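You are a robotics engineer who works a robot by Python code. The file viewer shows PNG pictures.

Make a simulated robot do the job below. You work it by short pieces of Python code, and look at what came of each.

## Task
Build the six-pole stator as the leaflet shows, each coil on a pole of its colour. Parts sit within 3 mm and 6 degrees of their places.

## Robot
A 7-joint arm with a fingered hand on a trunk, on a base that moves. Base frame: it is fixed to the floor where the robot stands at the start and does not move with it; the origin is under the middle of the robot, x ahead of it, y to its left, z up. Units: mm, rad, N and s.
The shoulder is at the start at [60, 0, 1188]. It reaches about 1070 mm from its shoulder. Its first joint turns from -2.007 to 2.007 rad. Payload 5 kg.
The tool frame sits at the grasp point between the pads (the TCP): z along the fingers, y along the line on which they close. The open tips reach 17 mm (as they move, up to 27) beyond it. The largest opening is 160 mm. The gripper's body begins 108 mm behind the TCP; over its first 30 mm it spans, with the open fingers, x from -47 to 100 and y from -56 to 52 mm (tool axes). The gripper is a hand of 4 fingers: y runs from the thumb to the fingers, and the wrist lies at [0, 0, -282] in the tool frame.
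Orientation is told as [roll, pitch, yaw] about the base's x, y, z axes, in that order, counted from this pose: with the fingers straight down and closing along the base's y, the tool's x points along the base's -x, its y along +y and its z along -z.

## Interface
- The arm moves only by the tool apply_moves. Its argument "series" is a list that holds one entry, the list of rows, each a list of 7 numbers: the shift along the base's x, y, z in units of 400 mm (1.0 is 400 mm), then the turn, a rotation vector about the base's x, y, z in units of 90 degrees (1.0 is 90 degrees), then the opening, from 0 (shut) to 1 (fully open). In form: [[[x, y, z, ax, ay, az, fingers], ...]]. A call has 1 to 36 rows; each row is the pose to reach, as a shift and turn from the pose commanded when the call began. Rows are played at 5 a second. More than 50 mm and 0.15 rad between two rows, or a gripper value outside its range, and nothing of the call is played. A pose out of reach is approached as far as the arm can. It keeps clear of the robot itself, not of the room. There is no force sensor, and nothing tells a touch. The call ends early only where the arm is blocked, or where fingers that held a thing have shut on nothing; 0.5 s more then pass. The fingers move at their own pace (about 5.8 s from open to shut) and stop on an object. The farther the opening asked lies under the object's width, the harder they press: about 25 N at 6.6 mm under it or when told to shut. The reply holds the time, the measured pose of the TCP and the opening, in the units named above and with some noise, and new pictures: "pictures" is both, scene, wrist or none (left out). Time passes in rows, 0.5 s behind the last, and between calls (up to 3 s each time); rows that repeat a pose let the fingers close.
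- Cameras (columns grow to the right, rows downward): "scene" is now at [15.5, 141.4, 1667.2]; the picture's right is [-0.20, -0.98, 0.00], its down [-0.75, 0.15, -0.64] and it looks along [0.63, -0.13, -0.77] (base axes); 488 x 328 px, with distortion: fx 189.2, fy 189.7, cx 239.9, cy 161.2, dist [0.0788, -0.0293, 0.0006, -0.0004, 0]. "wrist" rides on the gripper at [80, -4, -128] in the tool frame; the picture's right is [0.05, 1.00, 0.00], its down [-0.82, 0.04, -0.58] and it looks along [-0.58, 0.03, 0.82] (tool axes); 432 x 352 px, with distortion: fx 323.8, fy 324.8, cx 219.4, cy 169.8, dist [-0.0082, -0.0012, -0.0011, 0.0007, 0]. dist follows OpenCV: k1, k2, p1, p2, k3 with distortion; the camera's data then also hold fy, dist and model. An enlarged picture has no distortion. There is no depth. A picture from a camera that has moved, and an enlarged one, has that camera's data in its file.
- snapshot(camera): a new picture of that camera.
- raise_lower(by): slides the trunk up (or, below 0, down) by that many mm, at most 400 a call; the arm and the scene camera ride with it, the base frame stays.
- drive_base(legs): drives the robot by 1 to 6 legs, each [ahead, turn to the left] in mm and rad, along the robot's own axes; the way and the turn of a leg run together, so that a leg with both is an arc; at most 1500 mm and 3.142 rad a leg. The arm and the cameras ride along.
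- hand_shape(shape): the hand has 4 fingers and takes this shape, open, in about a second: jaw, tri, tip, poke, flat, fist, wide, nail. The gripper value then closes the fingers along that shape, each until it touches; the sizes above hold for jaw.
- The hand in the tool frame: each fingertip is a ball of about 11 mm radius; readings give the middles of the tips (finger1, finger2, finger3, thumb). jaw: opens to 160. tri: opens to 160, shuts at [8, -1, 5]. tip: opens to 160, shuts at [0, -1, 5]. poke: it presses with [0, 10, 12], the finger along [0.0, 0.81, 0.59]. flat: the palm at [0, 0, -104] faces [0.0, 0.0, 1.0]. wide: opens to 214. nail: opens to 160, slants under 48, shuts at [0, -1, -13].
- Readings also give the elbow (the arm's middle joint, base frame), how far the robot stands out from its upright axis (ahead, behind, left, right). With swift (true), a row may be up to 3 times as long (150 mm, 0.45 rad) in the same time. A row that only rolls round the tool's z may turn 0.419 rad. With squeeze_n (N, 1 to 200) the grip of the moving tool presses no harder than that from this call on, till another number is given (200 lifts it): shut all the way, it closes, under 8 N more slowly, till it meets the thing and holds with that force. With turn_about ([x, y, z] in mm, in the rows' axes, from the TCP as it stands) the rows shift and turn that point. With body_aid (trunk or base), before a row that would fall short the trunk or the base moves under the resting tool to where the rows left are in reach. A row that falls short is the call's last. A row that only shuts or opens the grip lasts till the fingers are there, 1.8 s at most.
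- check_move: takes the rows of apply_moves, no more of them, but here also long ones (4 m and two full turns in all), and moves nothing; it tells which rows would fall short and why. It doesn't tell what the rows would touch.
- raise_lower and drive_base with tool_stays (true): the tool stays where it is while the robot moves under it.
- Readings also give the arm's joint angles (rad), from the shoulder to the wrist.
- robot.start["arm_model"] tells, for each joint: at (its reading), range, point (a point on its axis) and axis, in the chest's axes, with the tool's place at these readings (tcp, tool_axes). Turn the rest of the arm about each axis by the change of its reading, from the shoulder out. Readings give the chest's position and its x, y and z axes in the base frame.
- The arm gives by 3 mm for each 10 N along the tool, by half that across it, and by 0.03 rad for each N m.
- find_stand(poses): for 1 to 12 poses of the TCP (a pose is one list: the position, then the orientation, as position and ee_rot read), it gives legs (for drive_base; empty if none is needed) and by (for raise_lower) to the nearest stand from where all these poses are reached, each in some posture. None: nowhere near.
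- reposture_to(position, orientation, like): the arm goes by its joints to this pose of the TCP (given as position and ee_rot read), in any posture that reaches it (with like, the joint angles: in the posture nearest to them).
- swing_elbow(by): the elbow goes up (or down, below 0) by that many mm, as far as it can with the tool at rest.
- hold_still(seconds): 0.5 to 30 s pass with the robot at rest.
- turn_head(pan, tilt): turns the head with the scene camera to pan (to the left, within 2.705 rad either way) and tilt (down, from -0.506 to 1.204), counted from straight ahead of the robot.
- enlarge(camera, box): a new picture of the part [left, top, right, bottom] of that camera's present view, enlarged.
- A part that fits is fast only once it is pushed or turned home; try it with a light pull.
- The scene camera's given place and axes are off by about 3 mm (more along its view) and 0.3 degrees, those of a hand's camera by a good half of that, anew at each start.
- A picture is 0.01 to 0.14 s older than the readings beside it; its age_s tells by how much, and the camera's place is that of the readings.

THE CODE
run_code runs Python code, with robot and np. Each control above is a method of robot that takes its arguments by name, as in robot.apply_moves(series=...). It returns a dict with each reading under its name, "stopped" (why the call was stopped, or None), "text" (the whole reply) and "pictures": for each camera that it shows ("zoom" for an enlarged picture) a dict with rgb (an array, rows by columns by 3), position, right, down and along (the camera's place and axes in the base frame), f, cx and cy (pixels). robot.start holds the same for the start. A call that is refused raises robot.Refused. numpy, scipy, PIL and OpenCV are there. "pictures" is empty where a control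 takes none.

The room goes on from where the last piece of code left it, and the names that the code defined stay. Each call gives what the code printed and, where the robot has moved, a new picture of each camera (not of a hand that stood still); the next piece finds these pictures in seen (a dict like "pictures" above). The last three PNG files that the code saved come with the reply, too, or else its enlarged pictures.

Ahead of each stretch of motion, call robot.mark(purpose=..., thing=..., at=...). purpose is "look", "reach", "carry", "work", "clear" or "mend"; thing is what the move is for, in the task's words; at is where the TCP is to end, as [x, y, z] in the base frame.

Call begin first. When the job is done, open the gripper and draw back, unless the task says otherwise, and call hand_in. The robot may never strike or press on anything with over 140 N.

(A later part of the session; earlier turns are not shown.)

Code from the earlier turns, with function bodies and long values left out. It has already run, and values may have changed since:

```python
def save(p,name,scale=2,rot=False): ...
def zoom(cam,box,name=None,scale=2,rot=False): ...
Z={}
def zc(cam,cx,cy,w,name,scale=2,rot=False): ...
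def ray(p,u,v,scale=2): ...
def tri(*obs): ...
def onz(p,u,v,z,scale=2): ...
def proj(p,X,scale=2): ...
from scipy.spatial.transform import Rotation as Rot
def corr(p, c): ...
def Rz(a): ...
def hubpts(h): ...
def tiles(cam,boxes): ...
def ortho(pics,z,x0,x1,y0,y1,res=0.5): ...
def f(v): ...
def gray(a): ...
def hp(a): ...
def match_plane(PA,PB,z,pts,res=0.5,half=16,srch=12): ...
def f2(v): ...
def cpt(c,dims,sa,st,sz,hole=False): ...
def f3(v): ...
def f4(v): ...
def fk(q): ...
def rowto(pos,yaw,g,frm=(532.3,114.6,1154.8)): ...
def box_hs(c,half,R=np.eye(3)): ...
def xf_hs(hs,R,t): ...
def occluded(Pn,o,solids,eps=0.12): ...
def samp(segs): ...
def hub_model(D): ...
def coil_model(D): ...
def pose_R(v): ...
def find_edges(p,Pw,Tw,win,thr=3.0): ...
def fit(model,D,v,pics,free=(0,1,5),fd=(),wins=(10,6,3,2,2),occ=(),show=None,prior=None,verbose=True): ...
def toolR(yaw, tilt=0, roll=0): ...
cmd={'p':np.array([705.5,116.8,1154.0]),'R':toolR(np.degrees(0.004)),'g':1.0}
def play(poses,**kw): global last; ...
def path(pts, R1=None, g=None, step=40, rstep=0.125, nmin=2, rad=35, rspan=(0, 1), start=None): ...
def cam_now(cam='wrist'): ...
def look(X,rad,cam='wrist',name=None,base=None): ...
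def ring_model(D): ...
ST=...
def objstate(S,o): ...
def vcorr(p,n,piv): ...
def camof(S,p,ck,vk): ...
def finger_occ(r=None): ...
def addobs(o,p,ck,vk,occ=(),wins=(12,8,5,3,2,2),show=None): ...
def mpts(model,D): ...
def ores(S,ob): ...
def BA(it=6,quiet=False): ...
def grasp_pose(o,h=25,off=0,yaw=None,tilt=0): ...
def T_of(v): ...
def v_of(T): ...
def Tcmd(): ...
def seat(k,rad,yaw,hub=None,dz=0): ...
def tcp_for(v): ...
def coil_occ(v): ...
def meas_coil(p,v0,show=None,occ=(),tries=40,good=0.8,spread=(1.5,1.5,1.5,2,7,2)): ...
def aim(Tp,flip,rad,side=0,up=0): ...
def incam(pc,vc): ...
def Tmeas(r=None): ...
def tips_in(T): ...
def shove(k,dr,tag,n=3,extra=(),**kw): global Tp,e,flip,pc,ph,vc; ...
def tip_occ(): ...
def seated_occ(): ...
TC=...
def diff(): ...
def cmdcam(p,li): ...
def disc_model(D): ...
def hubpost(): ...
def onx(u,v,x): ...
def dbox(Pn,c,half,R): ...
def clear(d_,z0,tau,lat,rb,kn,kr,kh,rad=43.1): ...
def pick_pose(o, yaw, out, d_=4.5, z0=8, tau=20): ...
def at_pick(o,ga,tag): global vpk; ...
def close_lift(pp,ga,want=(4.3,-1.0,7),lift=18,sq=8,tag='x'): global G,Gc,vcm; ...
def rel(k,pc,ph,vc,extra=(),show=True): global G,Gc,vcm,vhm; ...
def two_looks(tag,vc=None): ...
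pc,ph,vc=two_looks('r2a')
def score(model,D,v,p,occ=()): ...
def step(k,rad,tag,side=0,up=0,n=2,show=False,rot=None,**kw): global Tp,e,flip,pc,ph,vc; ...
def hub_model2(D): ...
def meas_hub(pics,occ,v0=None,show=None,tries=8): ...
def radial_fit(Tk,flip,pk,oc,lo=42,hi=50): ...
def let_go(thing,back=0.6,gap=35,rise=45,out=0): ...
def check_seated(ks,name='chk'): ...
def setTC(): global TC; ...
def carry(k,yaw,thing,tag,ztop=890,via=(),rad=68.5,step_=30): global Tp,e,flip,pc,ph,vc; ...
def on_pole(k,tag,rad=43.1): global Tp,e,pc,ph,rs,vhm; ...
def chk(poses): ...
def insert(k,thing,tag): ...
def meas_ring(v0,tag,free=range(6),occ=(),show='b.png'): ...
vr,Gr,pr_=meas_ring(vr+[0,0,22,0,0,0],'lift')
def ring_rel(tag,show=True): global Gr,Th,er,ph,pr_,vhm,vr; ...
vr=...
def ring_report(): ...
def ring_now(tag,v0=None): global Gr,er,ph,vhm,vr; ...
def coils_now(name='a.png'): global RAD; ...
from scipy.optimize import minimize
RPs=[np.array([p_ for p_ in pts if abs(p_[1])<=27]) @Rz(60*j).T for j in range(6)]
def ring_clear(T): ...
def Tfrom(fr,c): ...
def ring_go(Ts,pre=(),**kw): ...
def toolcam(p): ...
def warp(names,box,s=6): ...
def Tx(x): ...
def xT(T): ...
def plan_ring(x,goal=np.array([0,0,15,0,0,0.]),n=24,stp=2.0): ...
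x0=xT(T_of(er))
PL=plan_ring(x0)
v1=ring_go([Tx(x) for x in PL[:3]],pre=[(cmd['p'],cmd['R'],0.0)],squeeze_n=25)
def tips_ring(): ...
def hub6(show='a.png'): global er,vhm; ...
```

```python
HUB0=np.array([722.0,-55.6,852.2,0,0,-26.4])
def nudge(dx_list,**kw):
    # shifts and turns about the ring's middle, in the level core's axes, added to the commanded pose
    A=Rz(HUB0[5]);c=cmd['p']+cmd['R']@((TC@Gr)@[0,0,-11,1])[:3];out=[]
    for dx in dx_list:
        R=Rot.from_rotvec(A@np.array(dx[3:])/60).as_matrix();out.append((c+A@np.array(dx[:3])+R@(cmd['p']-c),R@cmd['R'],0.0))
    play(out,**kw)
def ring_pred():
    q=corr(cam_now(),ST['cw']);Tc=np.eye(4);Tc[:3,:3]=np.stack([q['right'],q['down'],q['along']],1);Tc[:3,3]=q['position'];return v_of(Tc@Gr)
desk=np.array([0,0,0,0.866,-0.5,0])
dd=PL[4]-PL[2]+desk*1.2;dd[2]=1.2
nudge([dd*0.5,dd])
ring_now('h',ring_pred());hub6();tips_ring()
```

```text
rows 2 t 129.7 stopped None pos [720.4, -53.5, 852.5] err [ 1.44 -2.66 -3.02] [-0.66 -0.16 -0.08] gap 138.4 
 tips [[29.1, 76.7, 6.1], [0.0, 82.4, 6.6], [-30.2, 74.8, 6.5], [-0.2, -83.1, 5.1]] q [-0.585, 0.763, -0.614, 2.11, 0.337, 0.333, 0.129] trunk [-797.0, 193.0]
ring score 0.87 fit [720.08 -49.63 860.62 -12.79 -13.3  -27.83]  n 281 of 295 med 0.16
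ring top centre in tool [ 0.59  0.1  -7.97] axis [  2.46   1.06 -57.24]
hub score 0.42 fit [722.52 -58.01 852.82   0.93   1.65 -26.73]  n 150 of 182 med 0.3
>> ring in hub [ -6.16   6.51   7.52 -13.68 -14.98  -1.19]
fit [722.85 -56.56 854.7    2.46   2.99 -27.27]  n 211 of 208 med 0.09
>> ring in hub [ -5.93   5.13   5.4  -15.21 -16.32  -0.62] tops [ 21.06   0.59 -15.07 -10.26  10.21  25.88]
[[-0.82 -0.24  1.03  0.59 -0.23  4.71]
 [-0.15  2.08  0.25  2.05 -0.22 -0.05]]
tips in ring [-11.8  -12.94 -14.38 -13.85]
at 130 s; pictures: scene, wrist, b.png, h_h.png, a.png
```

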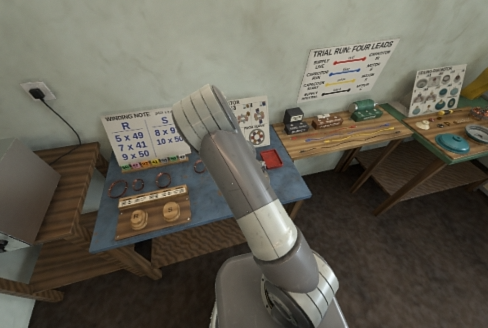

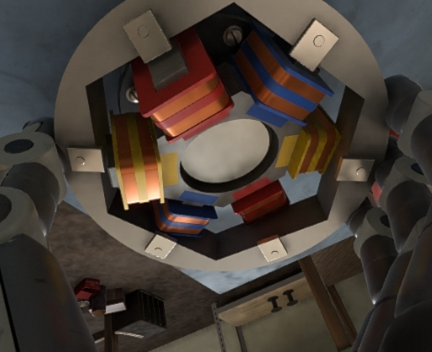

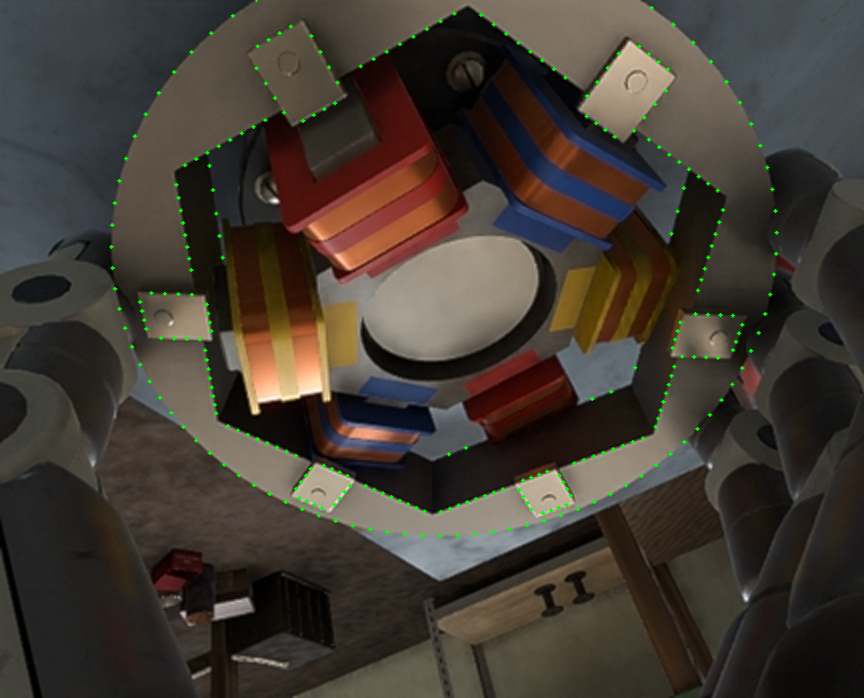

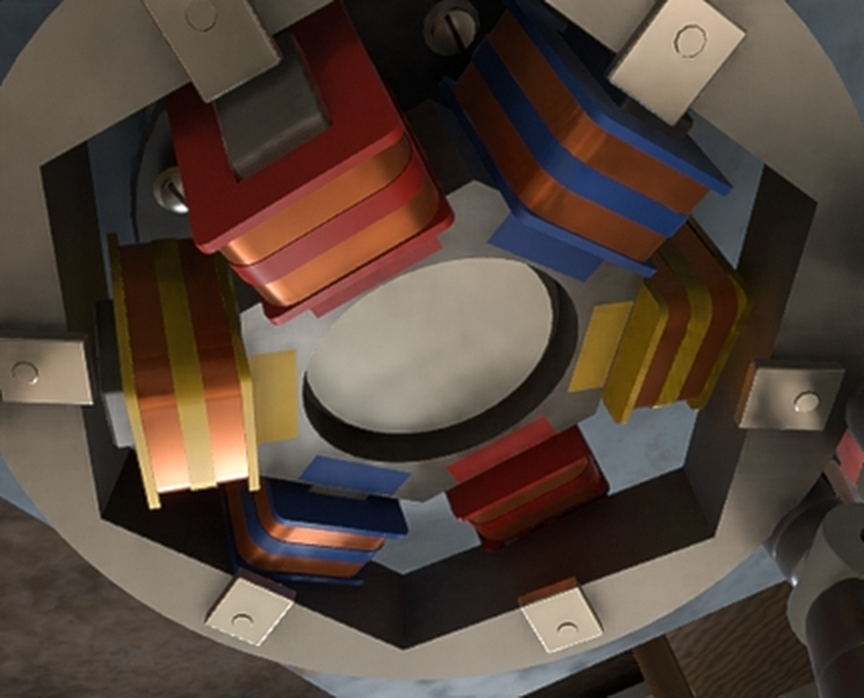

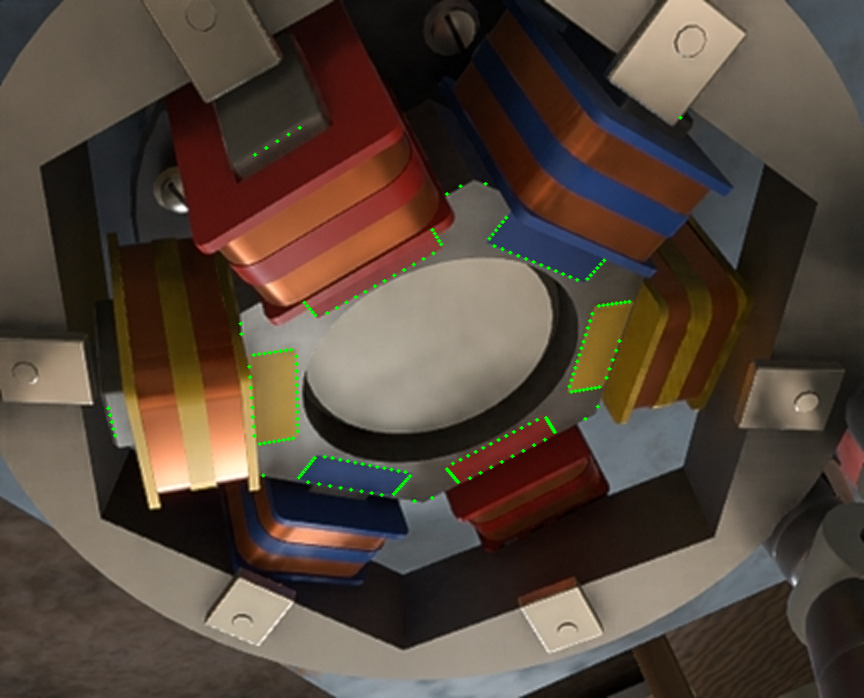

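```python
def pinch_info(er):
    T=T_of(er)
    for j in(0,1,2):
        n=Rz(-60*j)@T[:3,:3]@Rz(60*j)[:,0]
        w=2*(55.95*n[0]+6.6*abs(n[1])+10.6*abs(n[2]));wc=(RAD[j]+RAD[j+3]+18.1)*n[0]+30*abs(n[1])+38*abs(n[2])
        print(' pair',j,'beta %.2f alpha %.2f'%(np.degrees(n[1]),np.degrees(np.arcsin(n[2]))),'poles %.2f coils %.2f'%(w,wc),'vs',round(2*ST['RD'][1],2))
for nm,e_ in(('c',[-6.89,5.73,5.06,-17.64,-19.87,.06]),('e',[-6.23,5.34,5.25,-16.28,-17.59,-.38]),('g',[-5.91,5.14,5.4,-15.33,-16.35,-.63]),('h',er)): print(nm);pinch_info(np.array(e_))
T=T_of(er)
for j in range(6):
    W_=RPs[j]@T[:3,:3].T+T[:3,3];R=Rz(60*j);L=RPs[j]@R;tab=(L[:,2]>=0)&(np.abs(L[:,1])<=6.01)&(L[:,0]<56.4)
    for nm,c_,h_ in(('pole',[45,0,-10.75],[10.95,7,11]),('coil',[RAD[j],0,-11.05],[9.05,15,19])):
        dv=dbox(W_,R@c_,np.array(h_),R)
        for lab,m_ in(('tab',tab),('flat',~tab)):
            i=np.argmin(np.where(m_,dv,99))
            if dv[i]<0.7: print(j,nm,lab,round(dv[i],2),'at',W_[i]@R,'ring pt',L[i])
hs=[xf_hs(h,pose_R(vhm),vhm[:3]) for h in hub_model(ST['HD']+[.4,1.6,1.2,0,0,0,0,0])[2]]+[xf_hs(s_,pose_R(vr),vr[:3]) for s_ in ring_model(ST['RD'])[2]]
for j in(2,3,1,4,5,0):
    Tk=T_of(vhm)@T_of([0,0,-10.75,0,0,60*j]);v=v_of(Tk@T_of([RAD[j],0,-0.3,0,0,0]));q=corr(look(v[:3],30),ST['cw'])
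    oc=hs+sum([coil_occ(v_of(T_of(vhm)@T_of([0,0,-10.75,0,0,60*i])@T_of([RAD[i],0,0,0,0,0]))) for i in range(6) if i!=j],[])
    v=fit(coil_model,ST['CD'],v,[q],free=range(6),wins=(6,4,3,2),occ=oc,verbose=False);print(j,v_of(np.linalg.inv(Tk)@T_of(v)),round(score(coil_model,ST['CD'],v,q,oc),2))
Th=T_of(vhm)
look((Th@np.r_[Rz(60)@[55,3,-5],1])[:3],16,name='t1');look((Th@np.r_[Rz(240)@[53,-10,8],1])[:3],18,name='t4');look(vhm[:3],32,name='tp')
```

```text
c
 pair 0 beta 3.06 alpha 19.54 poles 113.08 coils 112.40 vs 112.89
 pair 1 beta -1.13 alpha -5.16 poles 113.59 coils 110.26 vs 112.89
 pair 2 beta -1.76 alpha -25.11 poles 110.67 coils 112.43 vs 112.89
e
 pair 0 beta 2.10 alpha 17.35 poles 113.54 coils 111.86 vs 112.89
 pair 1 beta -1.44 alpha -5.16 poles 113.65 coils 110.41 vs 112.89
 pair 2 beta -1.75 alpha -22.83 poles 111.70 coils 112.75 vs 112.89
g
 pair 0 beta 1.55 alpha 16.15 poles 113.70 coils 111.48 vs 112.89
 pair 1 beta -1.59 alpha -4.98 poles 113.64 coils 110.38 vs 112.89
 pair 2 beta -1.79 alpha -21.40 poles 112.27 coils 112.88 vs 112.89
h
 pair 0 beta 1.55 alpha 16.12 poles 113.70 coils 111.47 vs 112.89
 pair 1 beta -1.55 alpha -4.89 poles 113.62 coils 110.33 vs 112.89
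 pair 2 beta -1.77 alpha -21.28 poles 112.31 coils 112.88 vs 112.89
0 pole flat -0.82 at [54.56  5.72 -0.57] ring pt [ 56.44   5.   -22.  ]
0 coil flat -0.15 at [52.   12.2   7.64] ring pt [ 56.44   9.   -12.  ]
1 pole tab 0.22 at [55.56  7.16  0.4 ] ring pt [54.3  1.   0. ]
1 pole flat -0.24 at [ 55.71   1.77 -21.24] ring pt [ 56.44   4.   -22.  ]
2 coil flat 0.25 at [ 53.56 -15.02 -30.18] ring pt [ 56.44 -14.   -18.  ]
3 pole flat 0.59 at [ 56.52   4.88 -21.93] ring pt [ 56.44   5.   -14.  ]
4 pole flat -0.23 at [55.72 -6.1  -0.33] ring pt [ 56.44  -1.   -11.  ]
4 coil tab -0.22 at [ 51.64 -14.72   7.73] ring pt [53.3 -6.   0. ]
4 coil flat 0.52 at [ 54.77 -14.8    8.  ] ring pt [56.44 -6.    0.  ]
5 coil flat -0.05 at [ 51.83 -14.31   7.9 ] ring pt [ 56.44 -12.   -18.  ]
2 [44.08  0.18 -0.49  0.7   0.19 -0.03] 0.76
3 [43.04  0.6  -0.18  0.34  0.05 -0.01] 0.83
1 [43.4   0.24 -0.36  0.15 -0.05  0.24] 0.91
4 [45.64  0.6  -0.52  0.03 -0.06  0.91] 0.99
5 [42.71  0.49  0.06 -0.21 -0.08 -0.58] 0.81
0 [40.22  2.4   2.41 -1.25  1.56 -0.59] 0.75
at 130 s; pictures: t1.png, t4.png, tp.png
```

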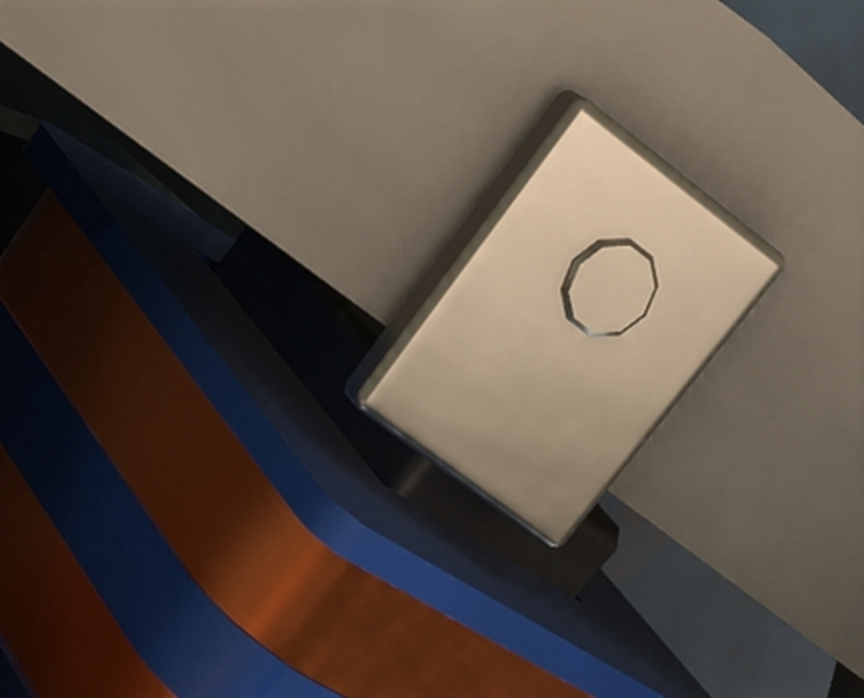

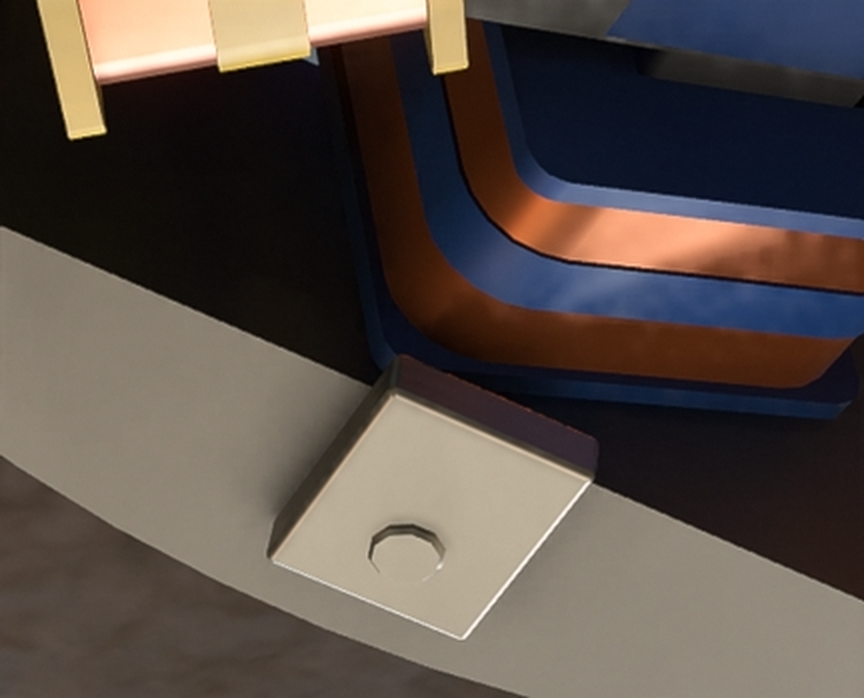

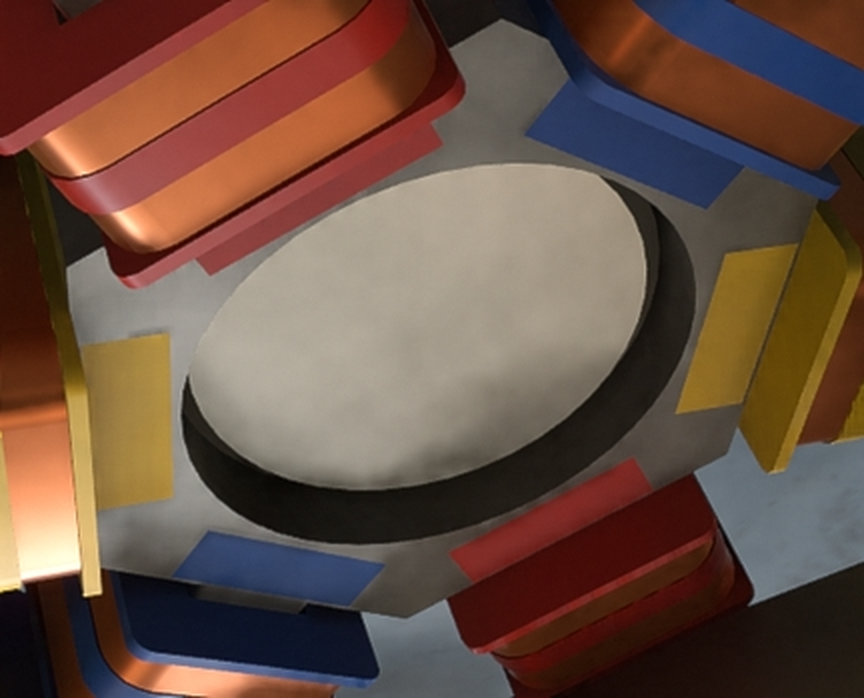

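```python
def ring_only(tag,v0):
    global vr,Gr,ph
    pn=look(v0[:3],82,name='g_'+tag);q=corr(pn,ST['cw']);oc=finger_occ()+seated_occ();rng=np.random.default_rng(0);best=(-1,None)
    for i in range(30):
        v=np.array(v0,float)+(rng.normal(size=6)*[1.5,1.5,2,2,2,1] if i else 0)
        v=fit(ring_model,ST['RD'],v,[q],free=range(6),wins=(10,6,4,3,2),occ=oc,verbose=False);sc=score(ring_model,ST['RD'],v,q,oc)
        if sc>best[0]: best=(sc,v)
        if sc>0.68:break
    print('ring score',round(best[0],2),end=' ')
    vr=fit(ring_model,ST['RD'],best[1],[q],free=range(6),wins=(2,1.5),occ=oc,show='b.png');Gr=incam(pn,vr)
    ph=look(ST['hub'][:3],60);Z['h_'+tag]=ph;return best[0]
def both(tag):
    global vhm,TZ
    sc=ring_only(tag,ring_pred())
    ro=[xf_hs(s_,pose_R(vr),vr[:3]) for s_ in ring_model(ST['RD'])[2]];oc=ro+seated_occ();q=corr(ph,ST['cw']);best=(-1,None);rng=np.random.default_rng(2)
    for i in range(16):
        v=[vhm,HUB0,v_of(T_of(vr)@np.linalg.inv(T_of(er))),(vhm+HUB0)/2][i%4]+(rng.normal(size=6)*[1,1,1,.5,.5,1] if i>3 else 0)
        try:
            v=fit(hub_model,ST['HD'],v,[q],free=(0,1,5),wins=(12,8,5),occ=oc,verbose=False)
            v=fit(hub_model2,ST['HD'],v,[q],free=range(6),wins=(4,3,2),occ=oc,verbose=False)
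        except Exception: continue
        s_=score(hub_model2,ST['HD'],v,q,oc)
        if s_>best[0]:best=(s_,v)
        if s_>0.85:break
    vhm=best[1];print('hub score',round(best[0],2),end=' ');hub6();tips_ring()
    TZ=(np.linalg.inv(TC@Gr)@np.array([[30,75,6.5,1],[0,83,6.5,1],[-30,75,6.5,1],[0,-84.5,4.3,1]]).T).T[:,2]
    return sc,best[0]
dd=np.array([1.5,-0.8,-2.5,0.3,2.8,0])
nudge([dd*0.35,dd*0.7,dd])
both('i')
```

```text
rows 3 t 130.5 stopped None pos [720.7, -53.7, 852.5] err [ 0.64 -1.4  -0.55] [-0.69 -1.01  0.5 ] gap 138.6 
 tips [[29.1, 76.7, 6.1], [0.0, 82.4, 6.6], [-30.3, 76.6, 6.6], [-0.2, -83.1, 5.1]] q [-0.541, 0.756, -0.586, 2.089, 0.321, 0.374, 0.089] trunk [-797.0, 193.0]
ring score 0.88 fit [719.77 -48.55 860.18 -13.95 -11.86 -27.3 ]  n 285 of 298 med 0.15
hub score 0.9 fit [722.37 -55.37 854.3    1.32   4.34 -27.08]  n 206 of 208 med 0.07
>> ring in hub [ -5.84   5.01   5.34 -15.2  -16.25  -0.62] tops [ 20.93   0.5  -15.1  -10.26  10.18  25.77]
[[-0.96 -0.32  0.9   0.55 -0.17  4.6 ]
 [-0.11  2.02  0.2   2.01 -0.25 -0.07]]
tips in ring [-12.27 -14.33 -16.52 -13.35]
at 130 s; pictures: scene, wrist, g_i.png, b.png, a.png
```

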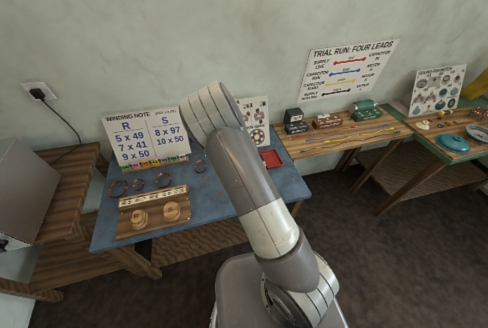

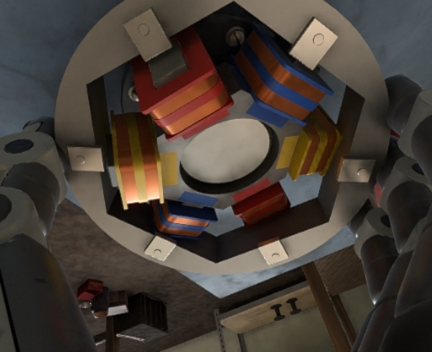

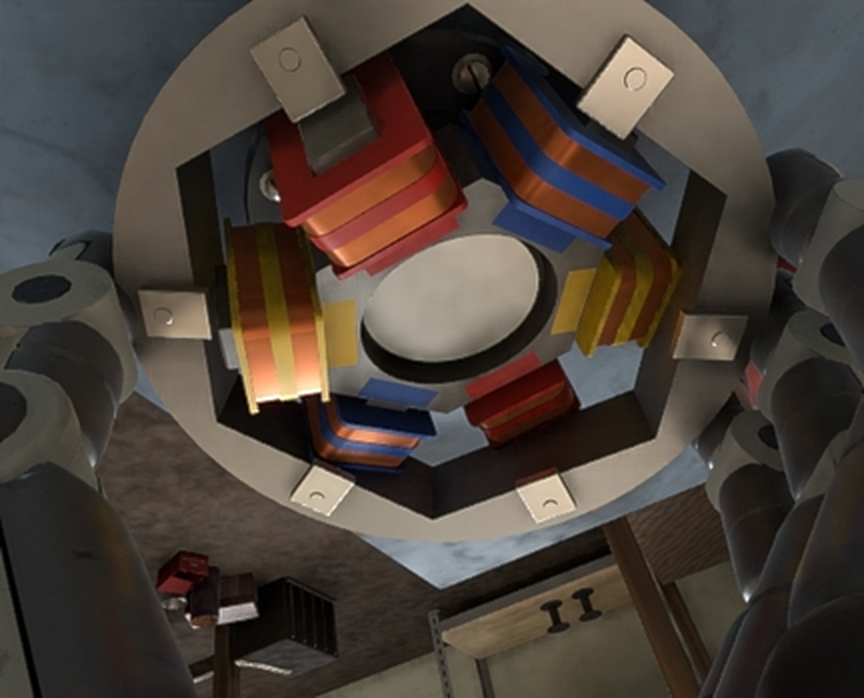

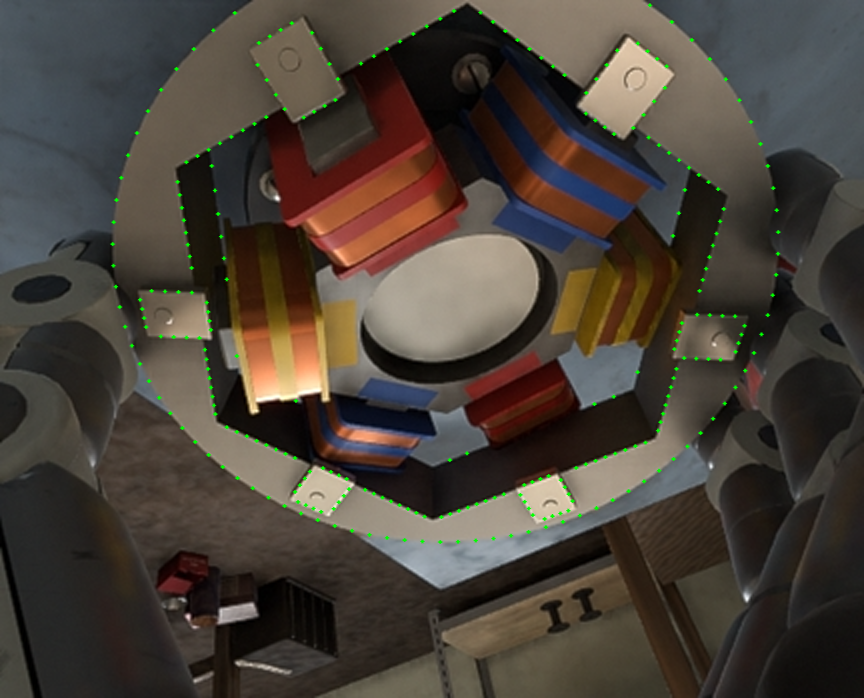

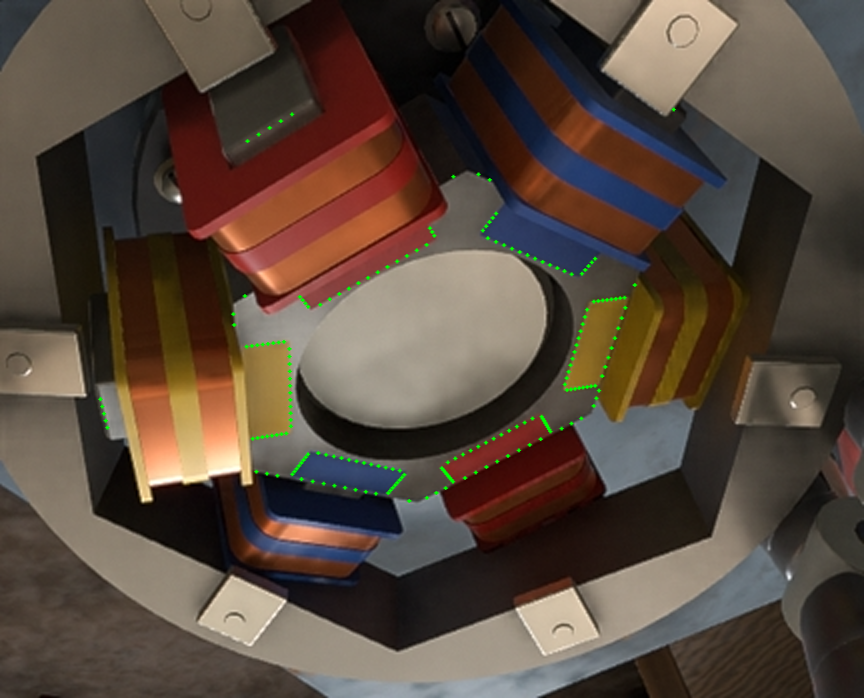

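```python
def circ(D):
    a=np.radians(np.arange(0,360,4.));return np.c_[D[0]*np.cos(a),D[0]*np.sin(a),0*a],np.c_[-np.sin(a),np.cos(a),0*a],[]
def inhub(p,vh):
    q=corr(p,ST['cw']);T=np.linalg.inv(T_of(vh))
    for k_ in('right','down','along'): q[k_]=T[:3,:3]@q[k_]
    q['position']=(T@np.r_[q['position'],1])[:3];return q
cams=[]
for nm in('h_chk','h_f','h_a','h_b2a'):
    q=corr(Z[nm],ST['cw']);vh=meas_hub([q],seated_occ(),v0=HUB0);vh=fit(hub_model2,ST['HD'],vh,[q],free=range(6) if nm!='h_chk' else (0,1,2,5),wins=(2,1.5),occ=seated_occ(),verbose=False);cams.append(inhub(Z[nm],vh))
vp,rp=fit(circ,[22.6],[0,0,-3.3,0,0,0],[cams[0],cams[2]],free=(0,1,2),fd=(0,),wins=(8,5,3,2),show='a.png')
fit(circ,rp,vp,[cams[1],cams[3]],free=(0,1,2),wins=(6,4,3,2))
vb,rb=fit(circ,[25],[0,0,0.2,0,0,0],[cams[0],cams[2]],free=(0,1),fd=(0,),wins=(5,3,2))
q=inhub(look(vhm[:3],32),vhm)
up=pose_R(vhm).T@Rz(vhm[5]);Tq=np.eye(4);Tq[:3,:3]=up;Tq[:3,3]=[-1,0.3,vp[2]-2]
fit(circ,rp,v_of(Tq),[q],free=(0,1,2),wins=(14,8,5,3,2),show='b.png')
save(Z['c_y2e'],'c.png');im=np.clip(255*(Z['s_hub']['rgb']/255.)**0.5,0,255).astype(np.uint8);save(im,'c.png')
```

```text
hub score 0.8 fit [721.46 -55.59 852.86   0.     0.   -26.22]  n 158 of 227 med 0.09
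hub score 0.72 fit [722.37 -54.17 852.13   0.     0.   -26.35]  n 182 of 185 med 0.11
hub score 0.76 fit [721.32 -55.62 852.31   0.     0.   -25.75]  n 204 of 208 med 0.07
hub score 0.48 fit [722.99 -55.24 851.9    0.     0.   -26.34]  n 153 of 161 med 0.09
fit [ 0.18  0.4  -2.84  0.    0.    0.  ] ('dims', array([22.46])) n 165 of 180 med 0.32
fit [ 0.1   0.36 -3.2   0.    0.    0.  ]  n 155 of 180 med 0.21
fit [ 0.01 -0.    0.2   0.    0.    0.  ] ('dims', array([24.9])) n 160 of 180 med 0.07
fit [-0.7   0.27 -5.75 -1.32 -4.34  0.  ]  n 67 of 90 med 0.08
at 130 s; pictures: a.png, b.png, c.png
```

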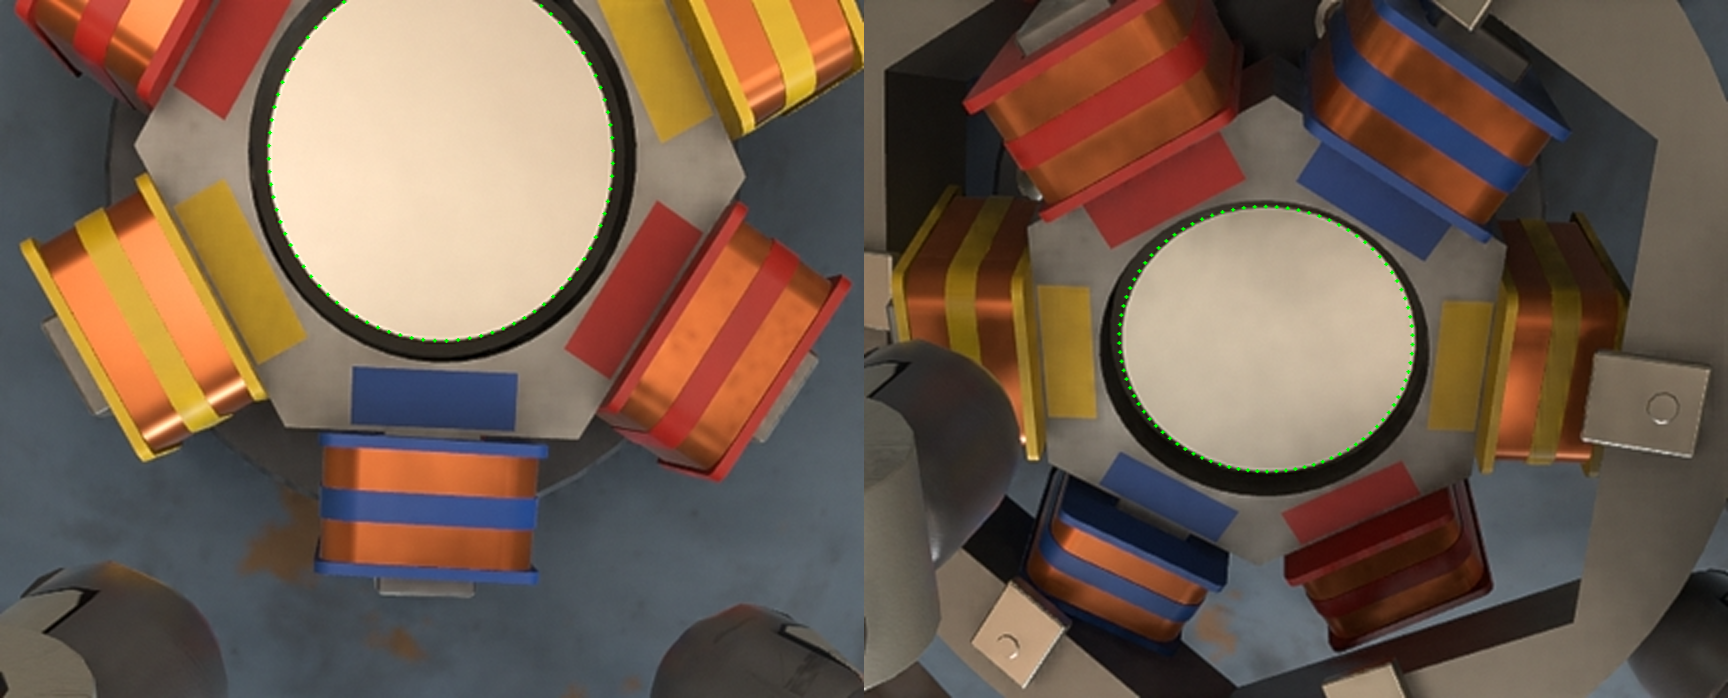

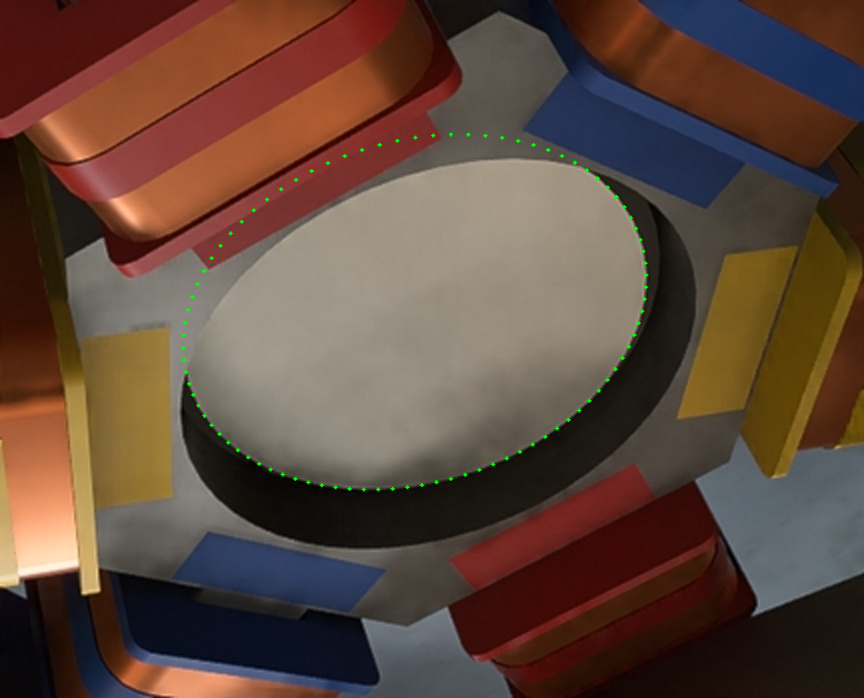

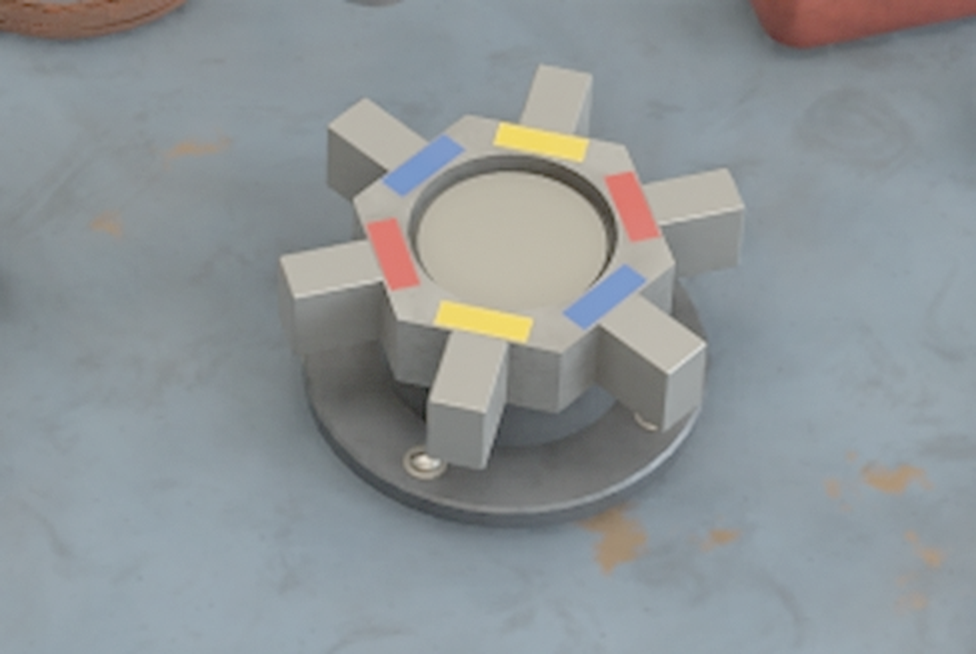

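```python
dd=np.array([-0.6,0.6,3.6,0.6,1.6,0])
nudge([dd*0.35,dd*0.7,dd])
both('j')
```

```text
rows 3 t 131.3 stopped None pos [719.0, -53.0, 854.6] err [-0.84 -1.46 -2.07] [-1.16 -1.62  0.19] gap 137.5 
 tips [[29.1, 76.7, 6.1], [0.0, 82.4, 6.6], [-30.3, 76.6, 6.6], [-0.2, -83.1, 5.1]] q [-0.524, 0.745, -0.576, 2.087, 0.318, 0.387, 0.075] trunk [-797.0, 193.0]
ring score 0.88 fit [720.08 -49.85 860.67 -13.88 -11.71 -27.39]  n 285 of 297 med 0.16
hub score 0.9 fit [722.64 -56.7  854.69   1.4    4.51 -27.19]  n 212 of 212 med 0.09
>> ring in hub [ -5.86   5.06   5.41 -15.21 -16.27  -0.61] tops [ 21.03   0.57 -15.04 -10.21  10.25  25.86]
[[-0.87 -0.28  0.95  0.54 -0.2   4.69]
 [-0.09  2.05  0.18  2.01 -0.18 -0.05]]
tips in ring [-11.75 -14.2  -16.61 -11.62]
at 131 s; pictures: scene, wrist, g_j.png, b.png, a.png
```

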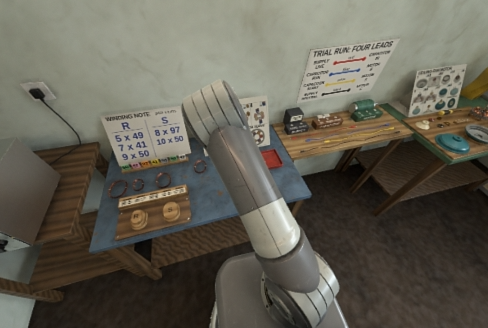

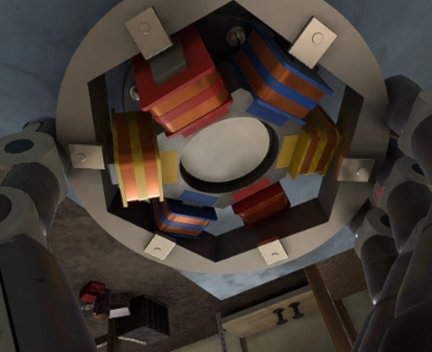

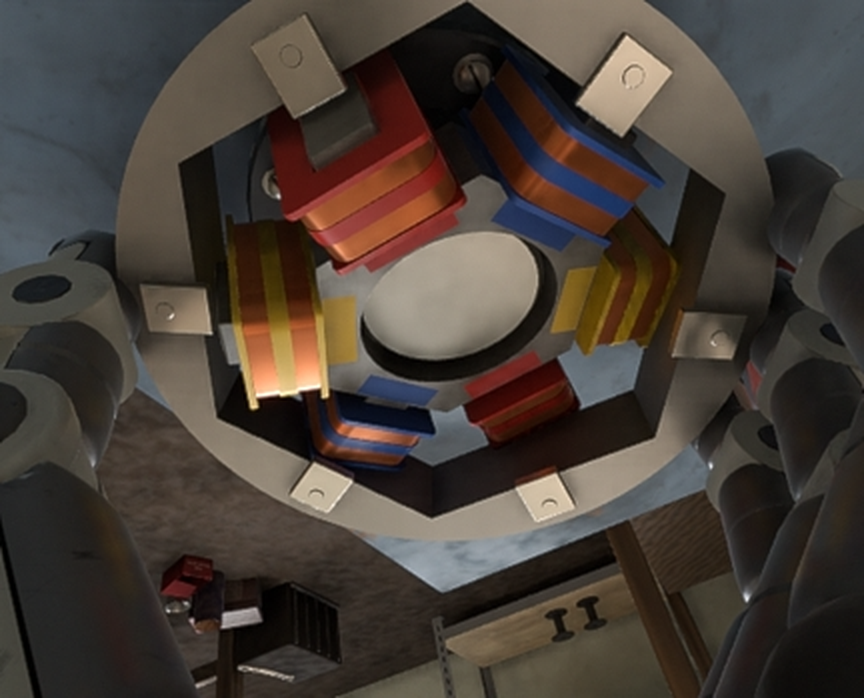

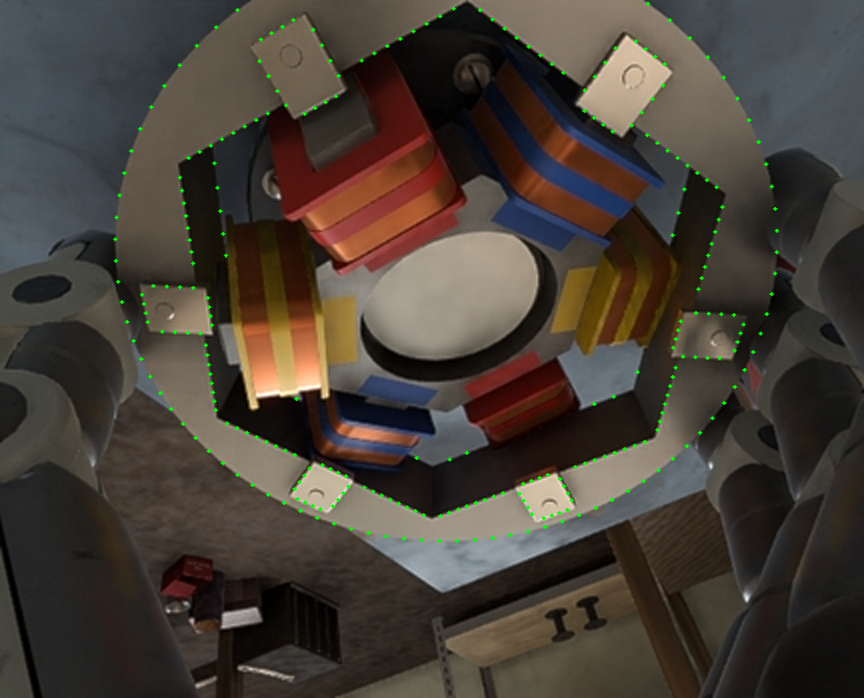

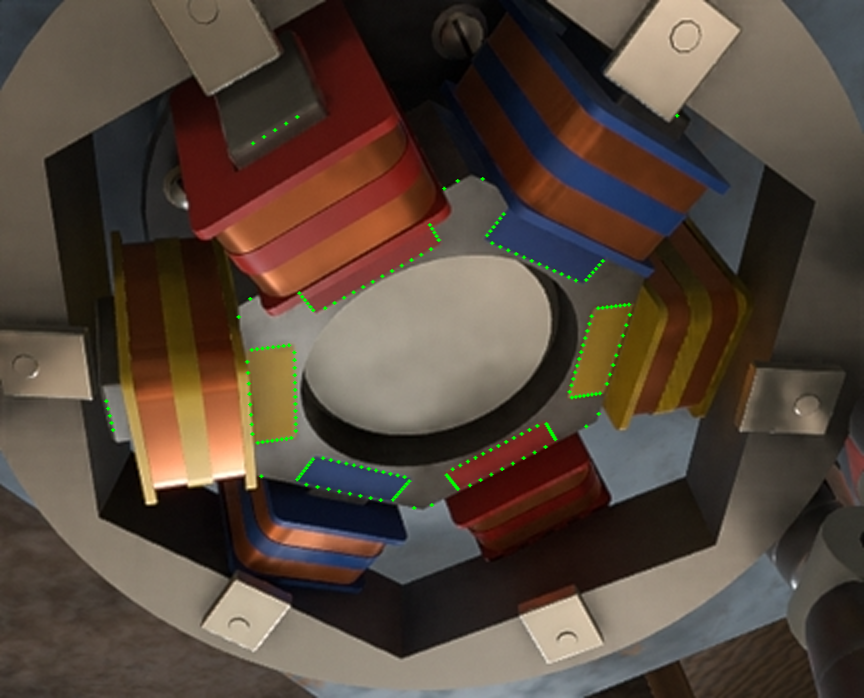

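```python
dd=np.array([-0.3,0.0,3.2,0.3,2.0,0])
nudge([dd*0.5,dd])
both('k')
```

```text
rows 2 t 132.0 stopped None pos [720.5, -52.4, 857.8] err [ 0.83 -0.92 -2.08] [-0.81 -1.03  0.28] gap 137.6 
 tips [[29.1, 76.7, 6.1], [0.6, 81.4, 7.1], [-30.3, 75.4, 6.3], [-0.2, -83.1, 5.1]] q [-0.497, 0.742, -0.567, 2.058, 0.288, 0.463, 0.04] trunk [-797.0, 193.0]
ring score 0.9 fit [721.01 -48.86 860.96 -13.97 -11.69 -27.53]  n 280 of 294 med 0.15
hub score 0.86 fit [723.57 -55.6  855.15   1.35   4.55 -27.33]  n 206 of 208 med 0.1
>> ring in hub [ -5.8    4.94   5.25 -15.25 -16.28  -0.63] tops [ 20.88   0.39 -15.23 -10.37  10.12  25.74]
[[-1.01 -0.37  0.8   0.51 -0.12  4.59]
 [-0.09  1.97  0.27  1.98 -0.32 -0.  ]]
tips in ring [-11.6  -14.59 -16.85  -4.74]
at 132 s; pictures: scene, wrist, g_k.png, b.png, a.png
```

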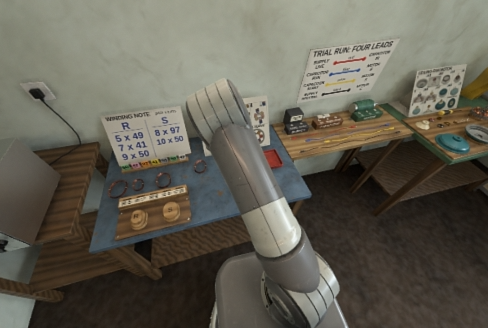

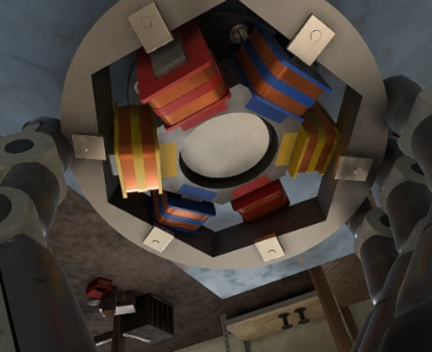

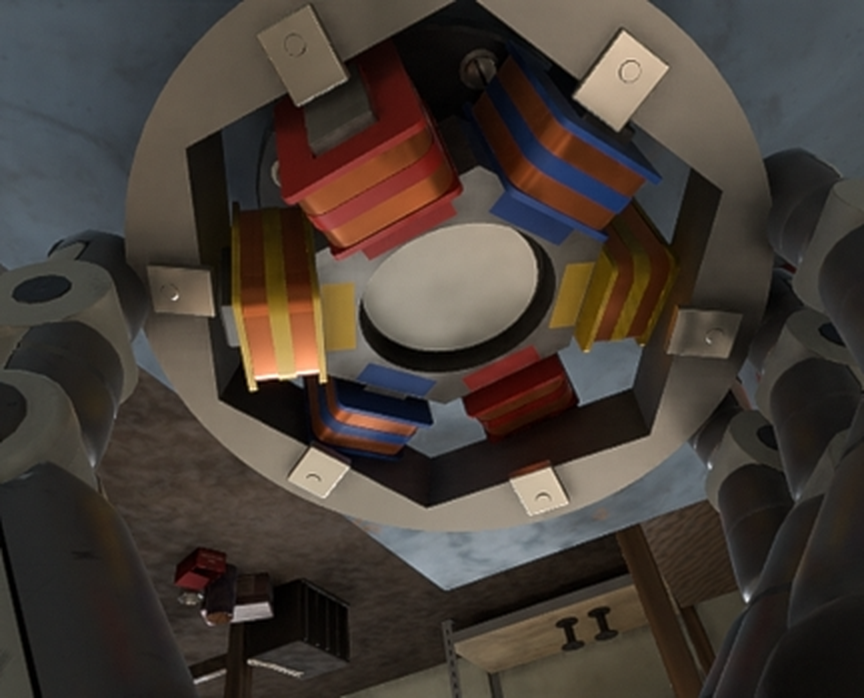

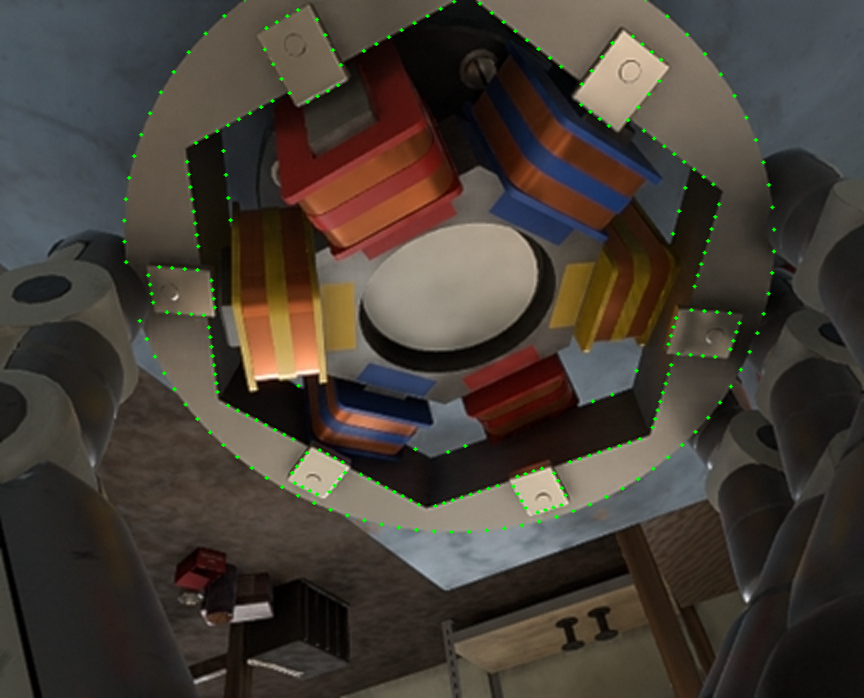

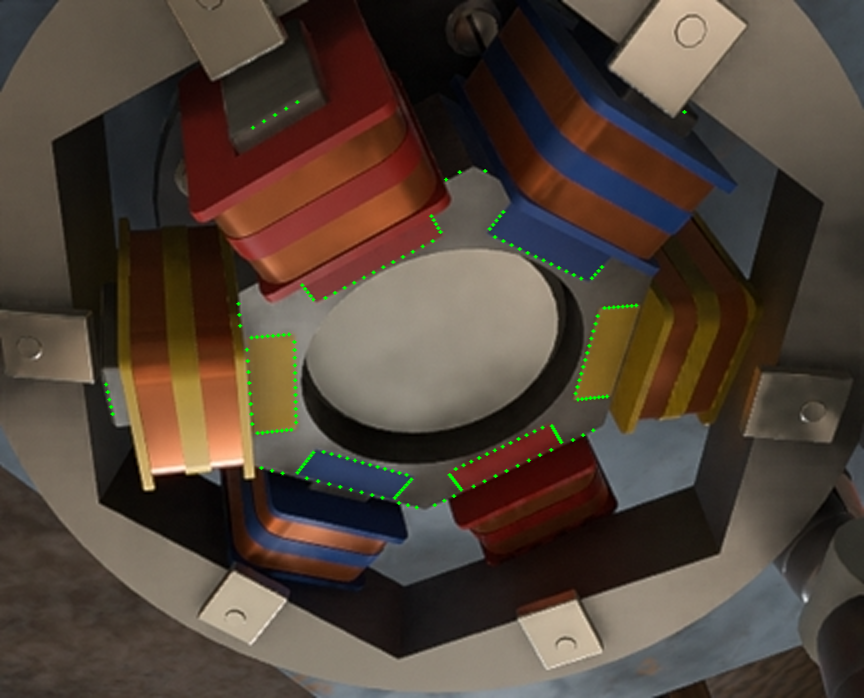

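```python
import inspect
from PIL import Image
s=robot.snapshot(camera='wrist'); Image.fromarray(s['pictures']['wrist']['rgb']).resize((1296,1056),Image.LANCZOS).save('w.png')
print(s['text'])
s2=robot.snapshot(camera='scene'); Image.fromarray(s2['pictures']['scene']['rgb']).resize((1464,984),Image.LANCZOS).save('s.png')
```

```text
taken
at 132 s; pictures: w.png, s.png
```

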